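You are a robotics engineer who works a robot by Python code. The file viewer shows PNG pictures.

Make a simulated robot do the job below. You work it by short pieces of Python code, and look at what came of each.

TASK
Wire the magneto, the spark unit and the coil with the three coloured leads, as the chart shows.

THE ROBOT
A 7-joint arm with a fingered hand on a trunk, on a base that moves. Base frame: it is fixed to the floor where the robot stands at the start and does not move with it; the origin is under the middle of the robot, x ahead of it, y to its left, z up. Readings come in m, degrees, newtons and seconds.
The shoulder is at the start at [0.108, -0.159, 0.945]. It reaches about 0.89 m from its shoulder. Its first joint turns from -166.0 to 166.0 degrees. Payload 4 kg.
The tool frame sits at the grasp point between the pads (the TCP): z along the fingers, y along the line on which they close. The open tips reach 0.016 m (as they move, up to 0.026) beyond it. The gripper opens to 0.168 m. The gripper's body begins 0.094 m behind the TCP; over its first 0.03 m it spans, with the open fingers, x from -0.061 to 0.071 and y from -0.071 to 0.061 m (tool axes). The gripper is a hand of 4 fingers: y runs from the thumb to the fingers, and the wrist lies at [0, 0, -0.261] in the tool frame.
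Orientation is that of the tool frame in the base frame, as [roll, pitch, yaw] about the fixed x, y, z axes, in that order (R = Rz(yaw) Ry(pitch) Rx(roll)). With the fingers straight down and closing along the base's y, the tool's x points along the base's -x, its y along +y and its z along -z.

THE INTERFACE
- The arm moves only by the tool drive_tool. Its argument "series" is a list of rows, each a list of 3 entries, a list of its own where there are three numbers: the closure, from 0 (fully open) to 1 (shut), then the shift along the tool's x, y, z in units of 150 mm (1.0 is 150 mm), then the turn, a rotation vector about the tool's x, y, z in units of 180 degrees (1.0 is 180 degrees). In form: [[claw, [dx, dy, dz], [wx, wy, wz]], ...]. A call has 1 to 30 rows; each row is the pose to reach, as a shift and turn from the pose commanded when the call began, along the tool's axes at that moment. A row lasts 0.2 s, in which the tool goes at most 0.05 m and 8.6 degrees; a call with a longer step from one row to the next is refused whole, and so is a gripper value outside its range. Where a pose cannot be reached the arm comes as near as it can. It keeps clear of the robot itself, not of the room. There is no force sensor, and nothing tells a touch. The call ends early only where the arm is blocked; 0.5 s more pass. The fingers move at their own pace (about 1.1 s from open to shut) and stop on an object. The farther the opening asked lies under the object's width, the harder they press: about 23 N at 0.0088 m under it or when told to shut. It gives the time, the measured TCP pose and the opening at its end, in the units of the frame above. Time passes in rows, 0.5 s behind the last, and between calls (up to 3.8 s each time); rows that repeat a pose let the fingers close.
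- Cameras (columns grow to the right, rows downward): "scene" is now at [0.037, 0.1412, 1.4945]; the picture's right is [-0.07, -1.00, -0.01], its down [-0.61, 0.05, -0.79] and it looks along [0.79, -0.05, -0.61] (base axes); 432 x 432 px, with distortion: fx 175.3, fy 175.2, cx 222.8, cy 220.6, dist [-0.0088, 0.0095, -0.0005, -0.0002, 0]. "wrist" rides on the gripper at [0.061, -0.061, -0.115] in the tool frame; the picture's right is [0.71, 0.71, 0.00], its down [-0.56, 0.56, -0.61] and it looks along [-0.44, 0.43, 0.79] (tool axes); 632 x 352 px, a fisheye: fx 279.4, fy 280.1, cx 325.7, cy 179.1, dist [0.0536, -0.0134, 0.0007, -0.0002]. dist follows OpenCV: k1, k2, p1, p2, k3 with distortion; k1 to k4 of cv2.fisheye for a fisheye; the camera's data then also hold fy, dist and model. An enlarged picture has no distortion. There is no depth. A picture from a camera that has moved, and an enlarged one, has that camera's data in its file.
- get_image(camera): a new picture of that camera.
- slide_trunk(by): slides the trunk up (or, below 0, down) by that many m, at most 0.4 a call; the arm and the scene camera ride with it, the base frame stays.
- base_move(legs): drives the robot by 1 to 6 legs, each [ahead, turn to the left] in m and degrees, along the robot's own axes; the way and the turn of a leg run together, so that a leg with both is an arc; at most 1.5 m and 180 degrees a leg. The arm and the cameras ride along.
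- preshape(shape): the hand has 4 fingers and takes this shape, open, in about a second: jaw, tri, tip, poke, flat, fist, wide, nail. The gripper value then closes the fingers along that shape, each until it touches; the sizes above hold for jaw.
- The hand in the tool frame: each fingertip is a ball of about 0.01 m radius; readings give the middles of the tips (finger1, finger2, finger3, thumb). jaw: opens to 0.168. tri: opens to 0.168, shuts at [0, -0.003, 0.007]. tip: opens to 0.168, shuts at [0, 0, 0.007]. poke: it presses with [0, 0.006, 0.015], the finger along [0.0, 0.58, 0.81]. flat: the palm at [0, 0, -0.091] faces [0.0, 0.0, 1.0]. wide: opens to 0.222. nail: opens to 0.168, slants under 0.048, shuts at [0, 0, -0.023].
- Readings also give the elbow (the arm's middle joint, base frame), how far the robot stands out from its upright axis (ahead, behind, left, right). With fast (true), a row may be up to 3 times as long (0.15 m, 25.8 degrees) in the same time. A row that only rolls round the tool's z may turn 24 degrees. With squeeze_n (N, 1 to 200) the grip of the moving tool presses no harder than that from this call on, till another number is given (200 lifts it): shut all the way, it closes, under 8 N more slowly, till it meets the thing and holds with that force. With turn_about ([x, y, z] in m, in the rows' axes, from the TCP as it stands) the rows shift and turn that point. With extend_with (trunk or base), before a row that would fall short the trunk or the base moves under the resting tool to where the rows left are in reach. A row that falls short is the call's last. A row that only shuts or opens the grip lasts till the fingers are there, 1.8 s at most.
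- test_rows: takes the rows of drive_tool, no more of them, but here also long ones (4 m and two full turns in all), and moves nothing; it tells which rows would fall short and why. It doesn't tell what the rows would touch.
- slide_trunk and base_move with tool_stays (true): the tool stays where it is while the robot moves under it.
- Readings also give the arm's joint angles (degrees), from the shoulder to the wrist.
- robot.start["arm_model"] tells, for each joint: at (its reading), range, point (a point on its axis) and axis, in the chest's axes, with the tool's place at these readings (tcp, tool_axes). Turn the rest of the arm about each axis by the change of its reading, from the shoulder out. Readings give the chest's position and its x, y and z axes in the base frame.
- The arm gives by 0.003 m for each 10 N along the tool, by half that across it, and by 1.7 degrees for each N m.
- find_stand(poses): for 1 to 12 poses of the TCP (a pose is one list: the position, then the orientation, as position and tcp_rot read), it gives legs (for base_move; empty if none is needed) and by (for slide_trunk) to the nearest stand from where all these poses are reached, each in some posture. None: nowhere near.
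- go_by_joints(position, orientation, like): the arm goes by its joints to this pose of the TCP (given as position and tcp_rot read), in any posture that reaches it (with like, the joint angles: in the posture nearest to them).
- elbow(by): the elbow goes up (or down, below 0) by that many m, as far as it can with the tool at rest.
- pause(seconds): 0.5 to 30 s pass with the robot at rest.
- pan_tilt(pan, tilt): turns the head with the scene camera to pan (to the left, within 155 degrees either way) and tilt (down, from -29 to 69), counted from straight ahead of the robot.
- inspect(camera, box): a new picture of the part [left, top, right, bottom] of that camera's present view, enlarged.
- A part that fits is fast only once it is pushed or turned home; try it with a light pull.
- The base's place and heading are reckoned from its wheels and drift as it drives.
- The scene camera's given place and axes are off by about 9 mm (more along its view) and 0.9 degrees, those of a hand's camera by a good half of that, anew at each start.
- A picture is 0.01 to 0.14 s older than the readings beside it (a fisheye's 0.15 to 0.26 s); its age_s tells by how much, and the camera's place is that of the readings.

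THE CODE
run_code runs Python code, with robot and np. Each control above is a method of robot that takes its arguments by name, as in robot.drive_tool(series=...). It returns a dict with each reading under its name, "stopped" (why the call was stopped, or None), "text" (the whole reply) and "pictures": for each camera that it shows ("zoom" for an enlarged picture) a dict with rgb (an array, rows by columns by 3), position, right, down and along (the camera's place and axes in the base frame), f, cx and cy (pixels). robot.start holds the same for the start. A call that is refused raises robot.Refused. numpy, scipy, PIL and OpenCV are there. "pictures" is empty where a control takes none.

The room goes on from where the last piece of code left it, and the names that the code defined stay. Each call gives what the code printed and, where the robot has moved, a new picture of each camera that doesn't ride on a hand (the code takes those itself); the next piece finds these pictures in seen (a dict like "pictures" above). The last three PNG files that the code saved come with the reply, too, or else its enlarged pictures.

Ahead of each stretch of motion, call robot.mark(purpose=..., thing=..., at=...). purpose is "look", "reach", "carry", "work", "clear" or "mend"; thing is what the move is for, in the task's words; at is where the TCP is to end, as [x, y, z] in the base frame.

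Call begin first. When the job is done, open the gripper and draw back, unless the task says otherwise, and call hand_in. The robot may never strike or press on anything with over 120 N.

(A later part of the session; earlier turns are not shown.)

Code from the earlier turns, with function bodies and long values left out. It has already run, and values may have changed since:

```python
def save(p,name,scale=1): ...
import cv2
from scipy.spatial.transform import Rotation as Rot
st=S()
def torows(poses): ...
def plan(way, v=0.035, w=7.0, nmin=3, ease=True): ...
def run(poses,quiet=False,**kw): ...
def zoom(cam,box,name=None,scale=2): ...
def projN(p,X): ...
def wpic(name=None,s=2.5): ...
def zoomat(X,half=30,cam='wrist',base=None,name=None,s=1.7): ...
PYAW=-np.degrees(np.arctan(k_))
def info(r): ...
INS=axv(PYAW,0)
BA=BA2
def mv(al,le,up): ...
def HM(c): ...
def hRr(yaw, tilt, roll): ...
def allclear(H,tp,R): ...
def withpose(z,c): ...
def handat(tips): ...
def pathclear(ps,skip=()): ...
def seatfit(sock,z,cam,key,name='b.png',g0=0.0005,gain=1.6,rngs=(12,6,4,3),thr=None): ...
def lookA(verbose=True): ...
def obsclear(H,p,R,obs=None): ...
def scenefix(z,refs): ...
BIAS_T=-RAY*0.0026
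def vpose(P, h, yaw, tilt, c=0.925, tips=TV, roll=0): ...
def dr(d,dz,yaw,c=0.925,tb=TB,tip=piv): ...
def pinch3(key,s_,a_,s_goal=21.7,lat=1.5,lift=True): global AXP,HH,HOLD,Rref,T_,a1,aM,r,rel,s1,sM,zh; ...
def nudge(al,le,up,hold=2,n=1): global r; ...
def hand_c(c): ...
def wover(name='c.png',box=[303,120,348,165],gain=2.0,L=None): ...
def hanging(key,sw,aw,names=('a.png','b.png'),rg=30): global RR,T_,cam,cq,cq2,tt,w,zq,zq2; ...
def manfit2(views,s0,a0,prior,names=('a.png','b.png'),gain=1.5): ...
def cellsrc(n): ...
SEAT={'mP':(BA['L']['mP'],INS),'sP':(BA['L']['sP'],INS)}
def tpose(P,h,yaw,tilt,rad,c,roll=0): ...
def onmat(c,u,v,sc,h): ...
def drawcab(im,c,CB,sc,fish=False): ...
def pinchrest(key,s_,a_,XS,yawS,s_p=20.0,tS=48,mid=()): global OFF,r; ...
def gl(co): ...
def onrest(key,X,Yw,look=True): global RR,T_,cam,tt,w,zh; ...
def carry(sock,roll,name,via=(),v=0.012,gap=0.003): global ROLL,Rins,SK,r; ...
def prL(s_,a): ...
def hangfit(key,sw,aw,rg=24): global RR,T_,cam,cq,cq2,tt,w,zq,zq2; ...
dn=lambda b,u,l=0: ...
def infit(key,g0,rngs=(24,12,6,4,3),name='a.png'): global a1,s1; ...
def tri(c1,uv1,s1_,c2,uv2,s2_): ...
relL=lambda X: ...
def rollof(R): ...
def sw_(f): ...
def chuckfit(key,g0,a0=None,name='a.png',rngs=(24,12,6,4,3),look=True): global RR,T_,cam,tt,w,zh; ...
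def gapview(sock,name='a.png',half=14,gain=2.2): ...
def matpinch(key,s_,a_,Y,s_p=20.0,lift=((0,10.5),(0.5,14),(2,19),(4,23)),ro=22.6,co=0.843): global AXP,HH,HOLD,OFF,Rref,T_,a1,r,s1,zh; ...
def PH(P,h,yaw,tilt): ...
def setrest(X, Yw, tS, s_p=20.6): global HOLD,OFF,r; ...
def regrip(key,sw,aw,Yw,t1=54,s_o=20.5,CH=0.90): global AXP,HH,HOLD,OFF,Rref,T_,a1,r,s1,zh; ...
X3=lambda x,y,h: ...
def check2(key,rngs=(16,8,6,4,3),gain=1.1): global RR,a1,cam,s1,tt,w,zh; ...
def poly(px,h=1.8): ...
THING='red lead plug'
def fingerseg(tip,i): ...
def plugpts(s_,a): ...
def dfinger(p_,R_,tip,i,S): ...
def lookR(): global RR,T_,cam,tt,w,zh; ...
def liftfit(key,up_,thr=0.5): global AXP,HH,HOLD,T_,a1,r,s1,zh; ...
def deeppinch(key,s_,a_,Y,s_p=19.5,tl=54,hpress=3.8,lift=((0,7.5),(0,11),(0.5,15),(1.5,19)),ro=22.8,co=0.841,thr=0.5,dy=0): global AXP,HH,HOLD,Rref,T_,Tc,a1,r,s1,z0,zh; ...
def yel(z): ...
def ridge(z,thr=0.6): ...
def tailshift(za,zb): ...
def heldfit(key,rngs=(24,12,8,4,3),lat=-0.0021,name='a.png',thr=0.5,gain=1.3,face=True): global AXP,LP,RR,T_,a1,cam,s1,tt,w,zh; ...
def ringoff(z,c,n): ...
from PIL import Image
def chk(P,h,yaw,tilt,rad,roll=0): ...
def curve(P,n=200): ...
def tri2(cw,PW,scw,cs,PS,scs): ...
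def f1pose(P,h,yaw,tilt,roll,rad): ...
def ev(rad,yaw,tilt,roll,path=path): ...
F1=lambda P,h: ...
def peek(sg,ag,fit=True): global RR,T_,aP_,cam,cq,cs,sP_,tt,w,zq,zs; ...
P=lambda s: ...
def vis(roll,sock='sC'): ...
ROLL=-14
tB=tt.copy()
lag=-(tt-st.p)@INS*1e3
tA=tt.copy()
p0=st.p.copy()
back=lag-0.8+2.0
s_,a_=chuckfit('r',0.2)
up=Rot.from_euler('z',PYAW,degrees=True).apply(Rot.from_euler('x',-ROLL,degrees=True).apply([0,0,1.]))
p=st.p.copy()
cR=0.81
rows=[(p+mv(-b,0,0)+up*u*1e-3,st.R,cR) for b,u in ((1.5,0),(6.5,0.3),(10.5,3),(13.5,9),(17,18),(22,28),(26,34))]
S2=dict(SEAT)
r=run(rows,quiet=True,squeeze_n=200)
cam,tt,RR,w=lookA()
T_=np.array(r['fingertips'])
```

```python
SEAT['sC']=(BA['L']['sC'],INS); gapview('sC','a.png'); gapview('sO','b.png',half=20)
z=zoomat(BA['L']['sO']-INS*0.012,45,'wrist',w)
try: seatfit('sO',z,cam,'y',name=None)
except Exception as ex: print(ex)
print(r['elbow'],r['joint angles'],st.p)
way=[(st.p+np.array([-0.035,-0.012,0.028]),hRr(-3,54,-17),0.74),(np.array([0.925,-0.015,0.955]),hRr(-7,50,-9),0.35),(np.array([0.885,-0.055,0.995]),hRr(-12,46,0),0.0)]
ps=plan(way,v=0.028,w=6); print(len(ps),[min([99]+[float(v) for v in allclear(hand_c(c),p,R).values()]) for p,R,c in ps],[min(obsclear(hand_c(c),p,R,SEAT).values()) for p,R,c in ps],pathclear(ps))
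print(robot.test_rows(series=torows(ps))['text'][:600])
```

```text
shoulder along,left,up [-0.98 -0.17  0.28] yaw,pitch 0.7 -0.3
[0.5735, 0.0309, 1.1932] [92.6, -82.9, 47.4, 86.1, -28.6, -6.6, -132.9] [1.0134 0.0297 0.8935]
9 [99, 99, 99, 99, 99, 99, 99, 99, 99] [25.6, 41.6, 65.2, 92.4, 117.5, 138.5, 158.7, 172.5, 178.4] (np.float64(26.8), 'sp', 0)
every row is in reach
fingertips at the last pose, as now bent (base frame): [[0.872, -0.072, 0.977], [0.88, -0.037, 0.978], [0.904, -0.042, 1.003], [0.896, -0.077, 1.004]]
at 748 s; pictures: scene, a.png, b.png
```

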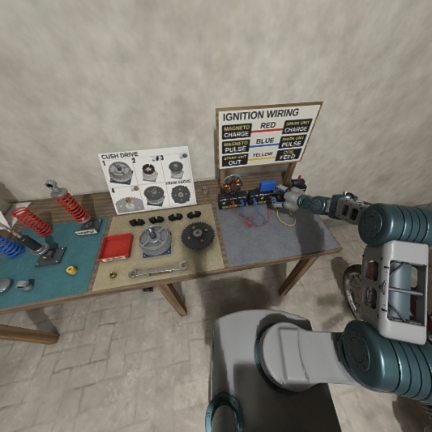

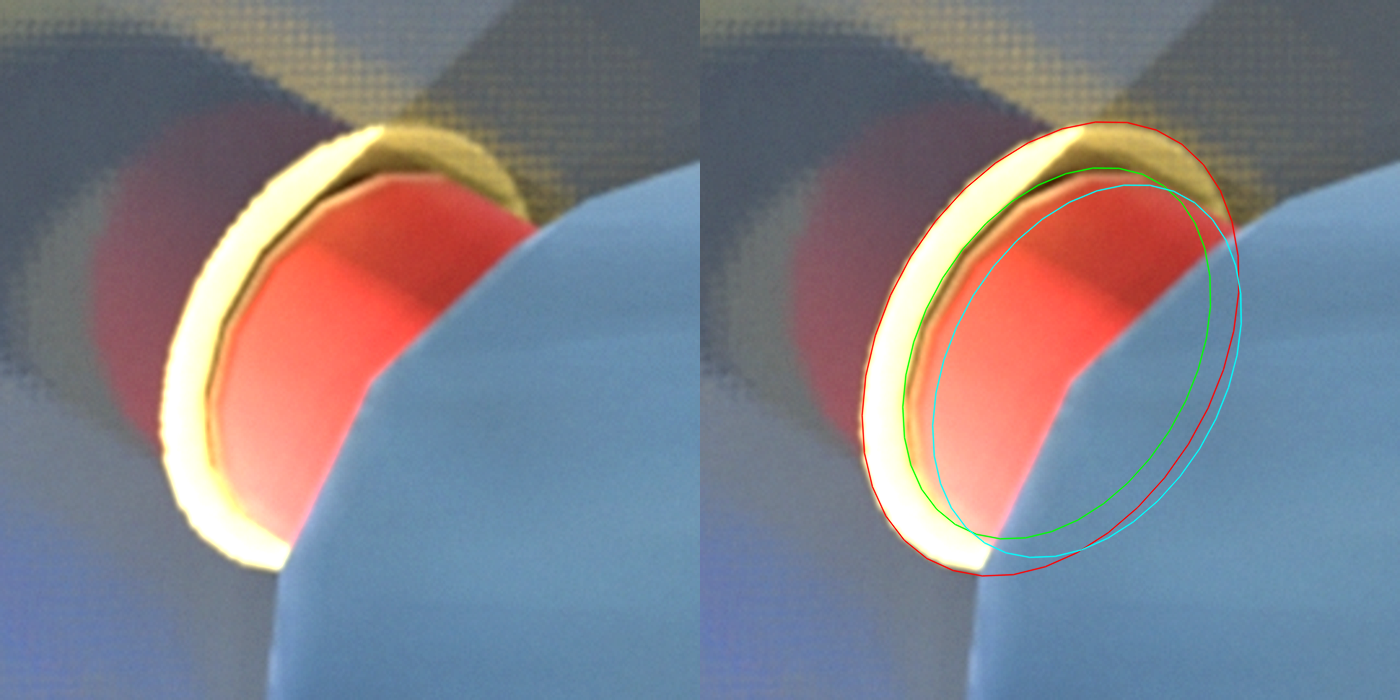

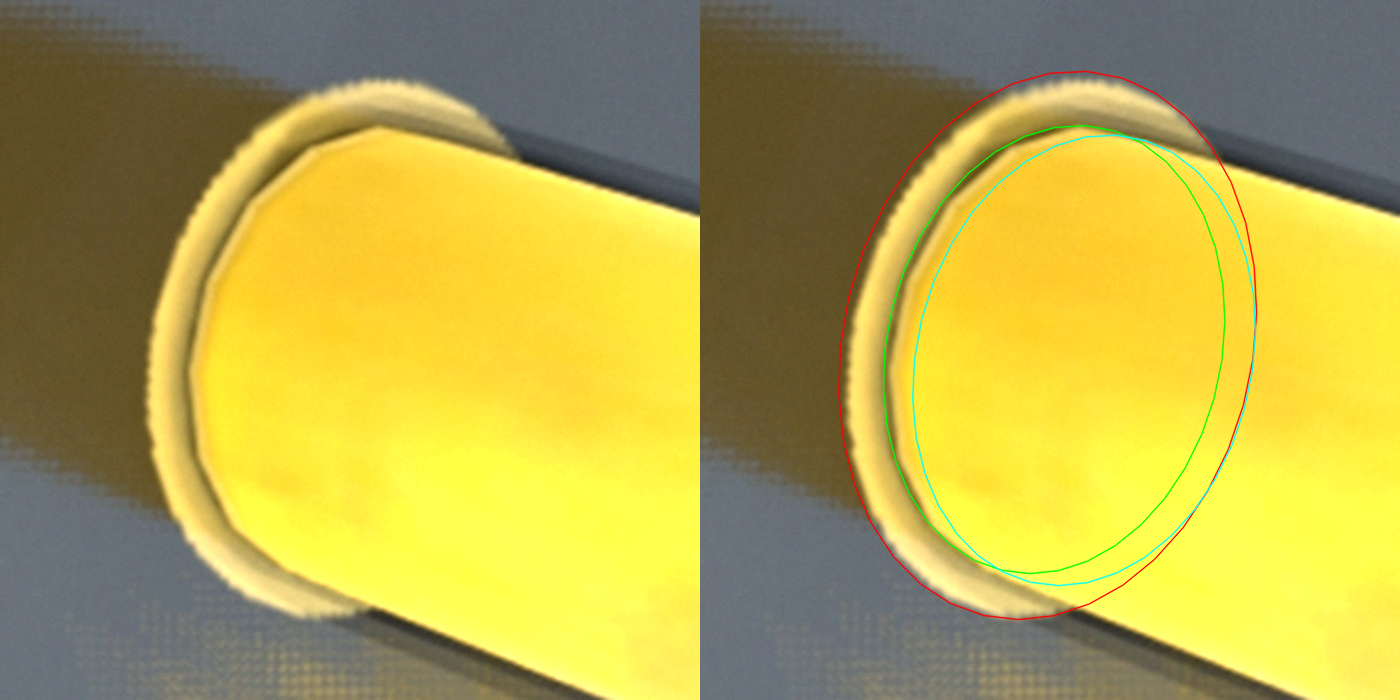

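```python
robot.mark(purpose='clear',thing='hand away from the finished wiring',at=list(ps[-1][0]))
r=run(ps,quiet=True,squeeze_n=200); info(r); print(r['elbow'],r['joint angles'],r['stopped'])
zoom('scene',[208,165,316,245],'a.png',2.6)
zoom('scene',[212,98,328,178],'b.png',2.2)
w=wpic('c.png',2)
```

```text
750.2 err [-2.3  0.9  1. ] rot [ 0.1  0.  -0.2] w 0.1649 h [142.6 141.3 233.5 234.7] [[89.7, 0.0, 6.5], [0.7, 89.8, 8.0], [-90.0, 0.2, 7.2], [-0.9, -92.2, 7.6]]
[0.4493, 0.0769, 1.2816] [102.0, -91.4, 17.6, 100.9, -7.8, 15.8, -140.0] None
at 750 s; pictures: scene, a.png, b.png, c.png
```

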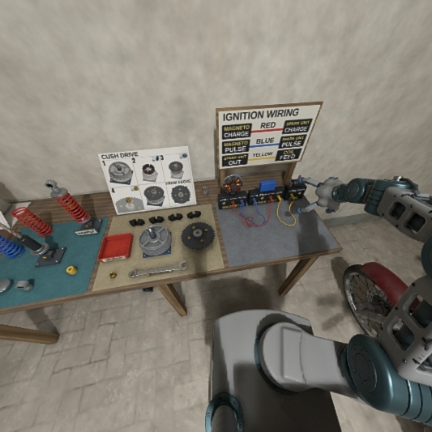

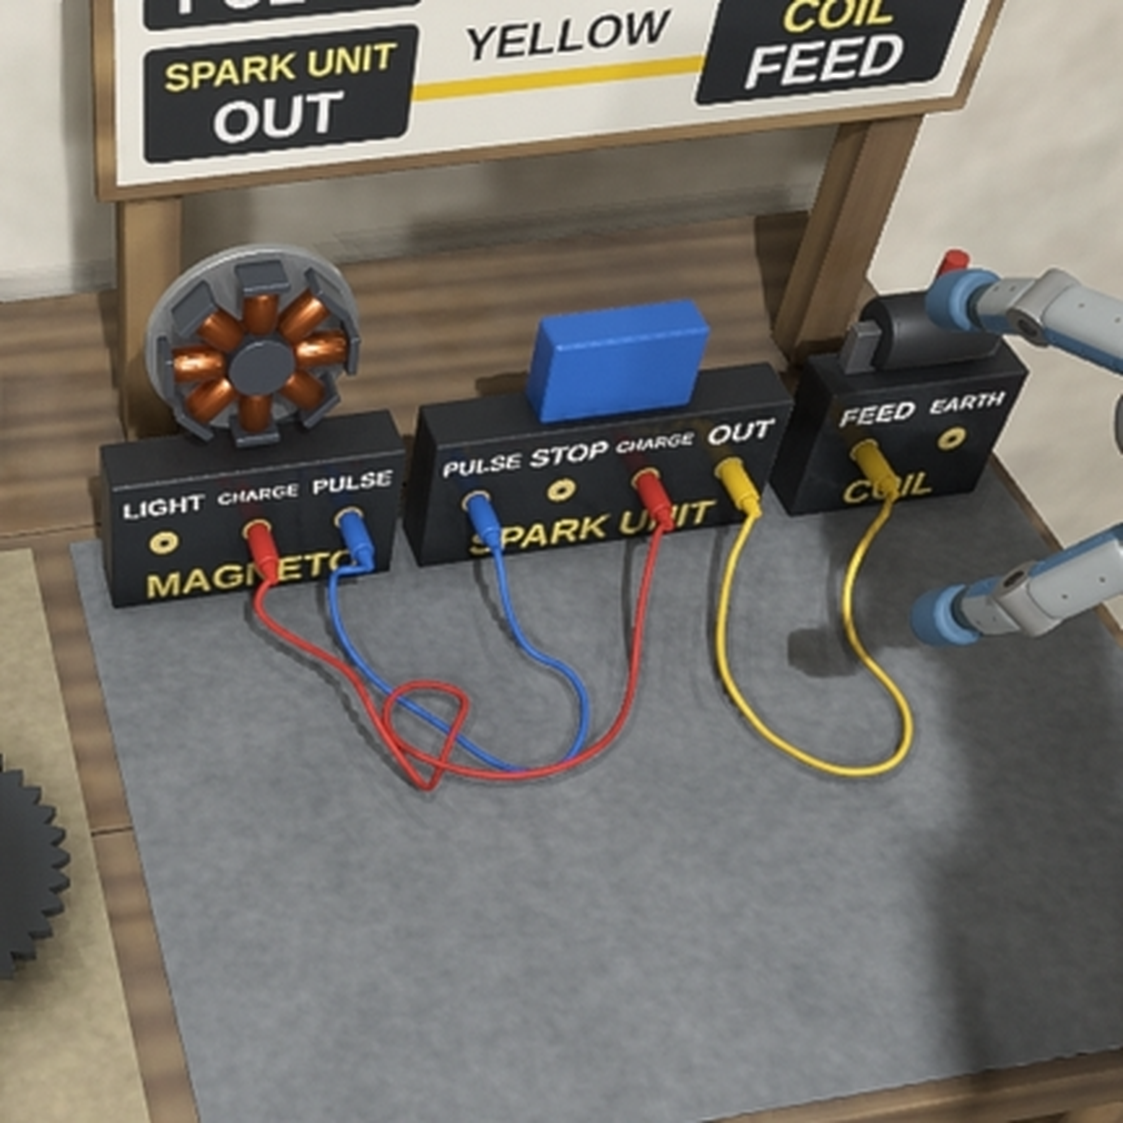

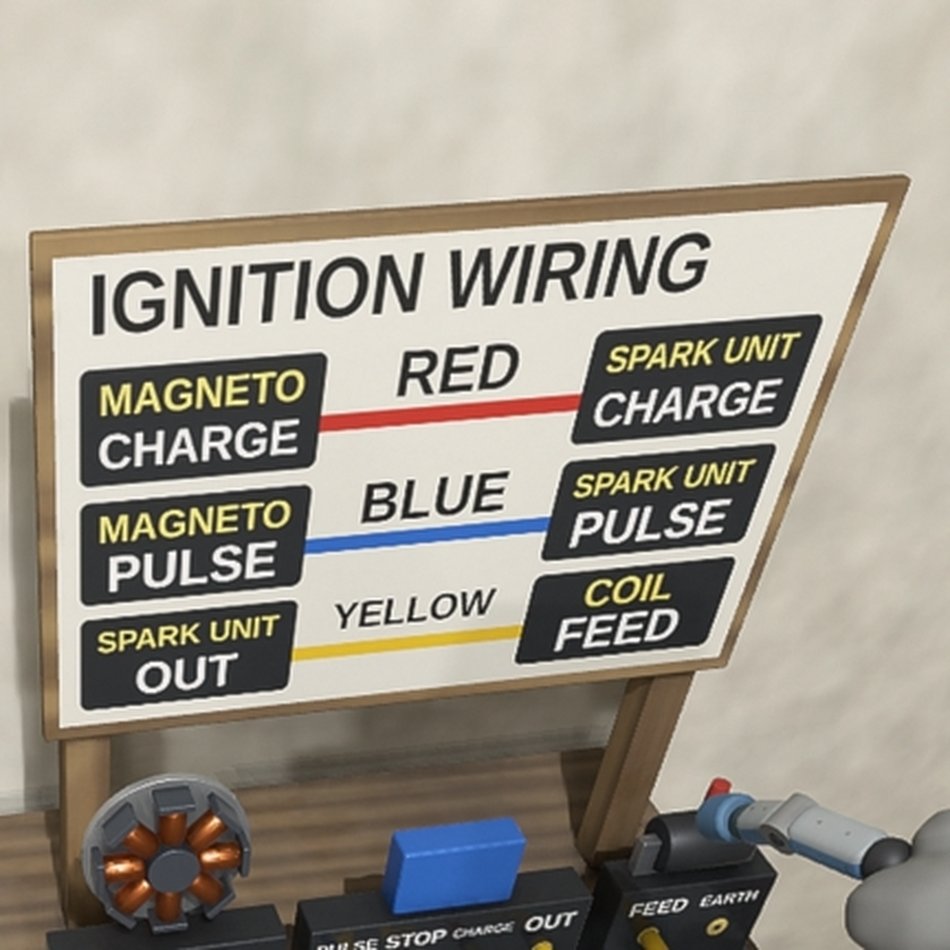

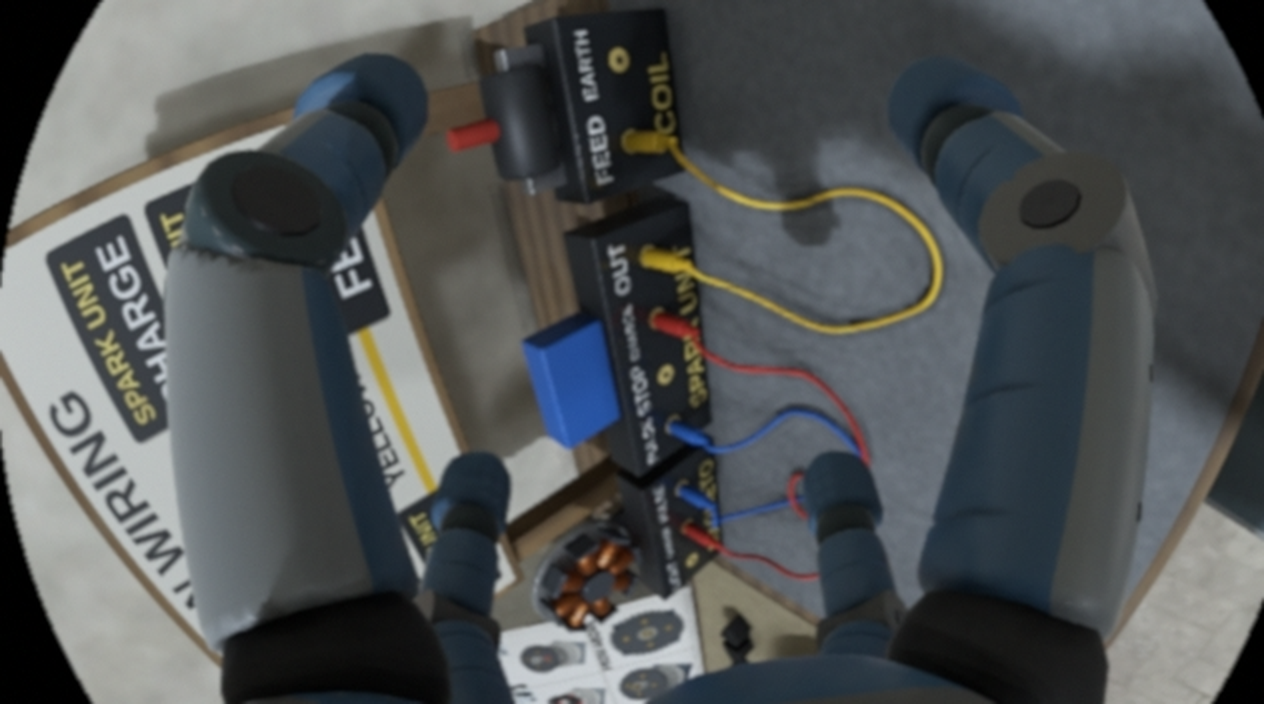

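```python
cam,tt,RR,w=lookA(); tiles=[]; tilesS=[]
for n,key in (('mC','r'),('mP','b'),('sP','b'),('sC','r'),('sO','y'),('cF','y')):
    L=BA['L'][n]
    for kind in ('wrist','scene'):
        z=zoomat(L-INS*0.008,22 if kind=='wrist' else 18,kind,w if kind=='wrist' else None); c=withpose(z,cam) if kind=='wrist' else scenefix(z,[])
        u,v=projN(c,(L-INS*0.007)[None])[0]; hw=int(0.016*c['f']/np.linalg.norm(L-c['position'])); x0,y0=int(u-hw),int(v-hw); s=440/(2*hw)
        A=np.clip(np.array(Image.fromarray(z['rgb']).crop((x0,y0,x0+2*hw,y0+2*hw)).resize((440,440),Image.BICUBIC)).astype(float)*1.5,0,255).astype(np.uint8); A=np.ascontiguousarray(A)
        cv2.putText(A,n,(8,28),0,0.9,(255,255,255),2); (tiles if kind=='wrist' else tilesS).append(A)
        if kind=='wrist':
            print(n,end=' ')
            try: seatfit(n,z,cam,key,name=None,thr=0.5 if key=='r' else None,rngs=(8,5,4,3))
            except Exception as ex: print('no fit')
Image.fromarray(np.vstack([np.hstack(tiles[:3]),np.hstack(tiles[3:])])).save('a.png'); Image.fromarray(np.vstack([np.hstack(tilesS[:3]),np.hstack(tilesS[3:])])).save('b.png')
```

```text
n 68 rings 2 y -0.139 0.219 shift [ 1.21  0.28 -0.61] sd [0.26 0.23 0.29] rot [0.27 0.11 0.01] rms 0.4
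true-cmd [-0.52  0.91 -0.69] [ 0.29  0.18 -0.01]
mC shoulder along,left,up [1.04 0.   0.24] yaw,pitch -0.3 0.4
mP shoulder along,left,up [1.17 0.02 0.17] yaw,pitch -0.3 0.1
sP shoulder along,left,up [-0.04 -0.13  0.06] yaw,pitch -0.2 0.6
sC shoulder along,left,up [ 0.01 -0.07  0.17] yaw,pitch -1.4 1.0
sO shoulder along,left,up [-0.49 -0.03  0.07] yaw,pitch 0.7 -0.2
cF shoulder along,left,up [-0.43 -0.38 -0.02] yaw,pitch -0.1 -0.2
at 750 s; pictures: a.png, b.png
```

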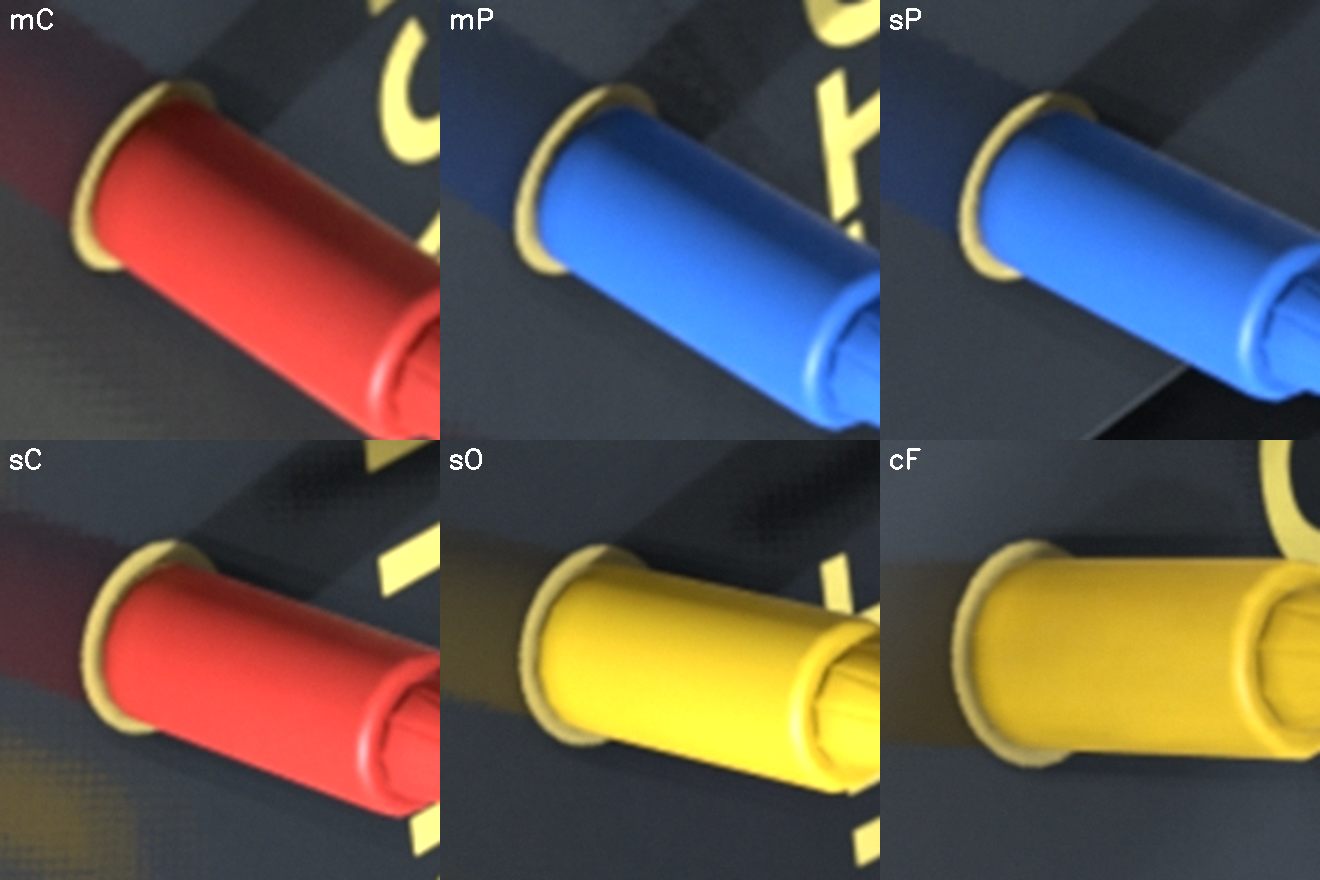

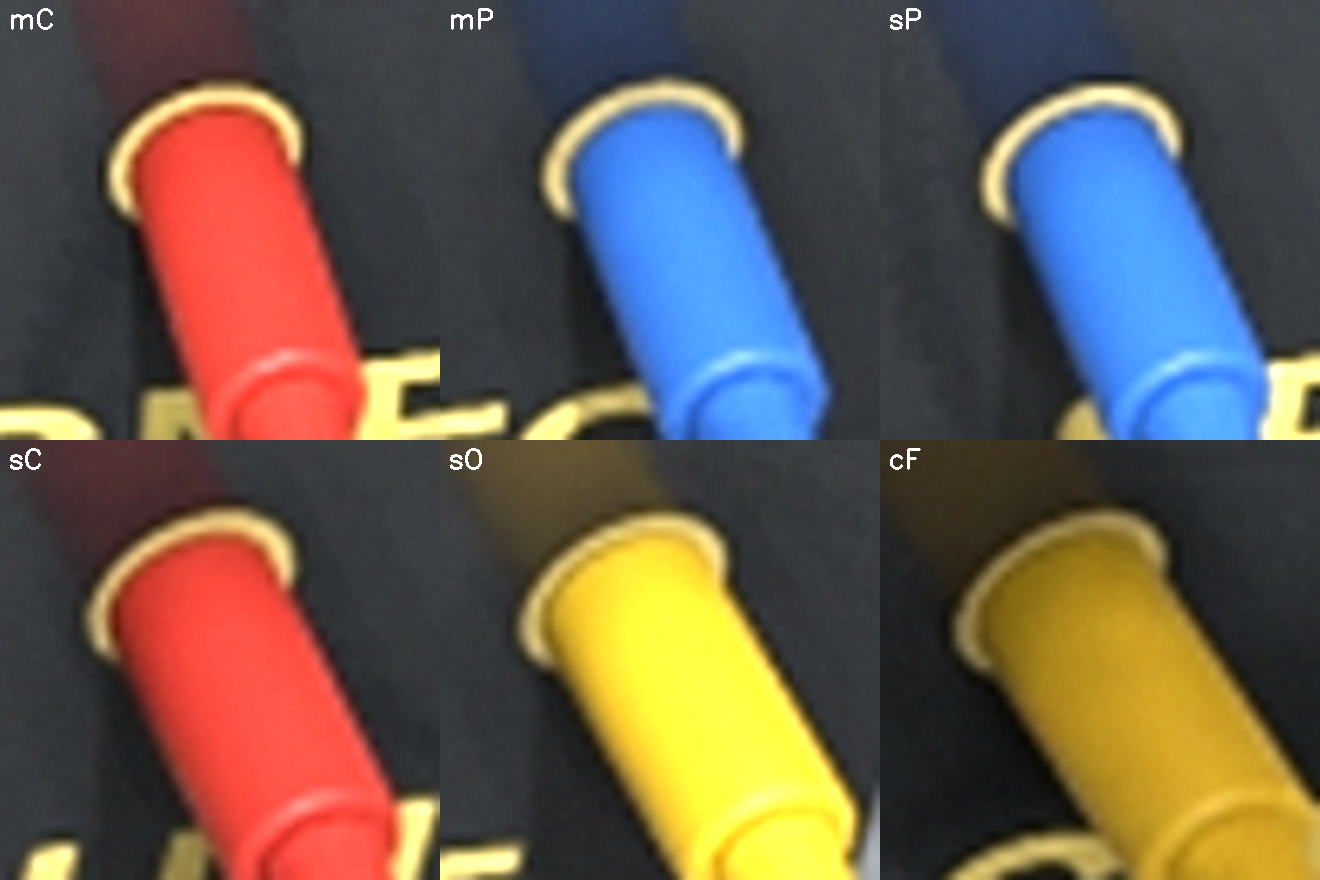

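Request:
hand_in()

```text
Handed in.
```

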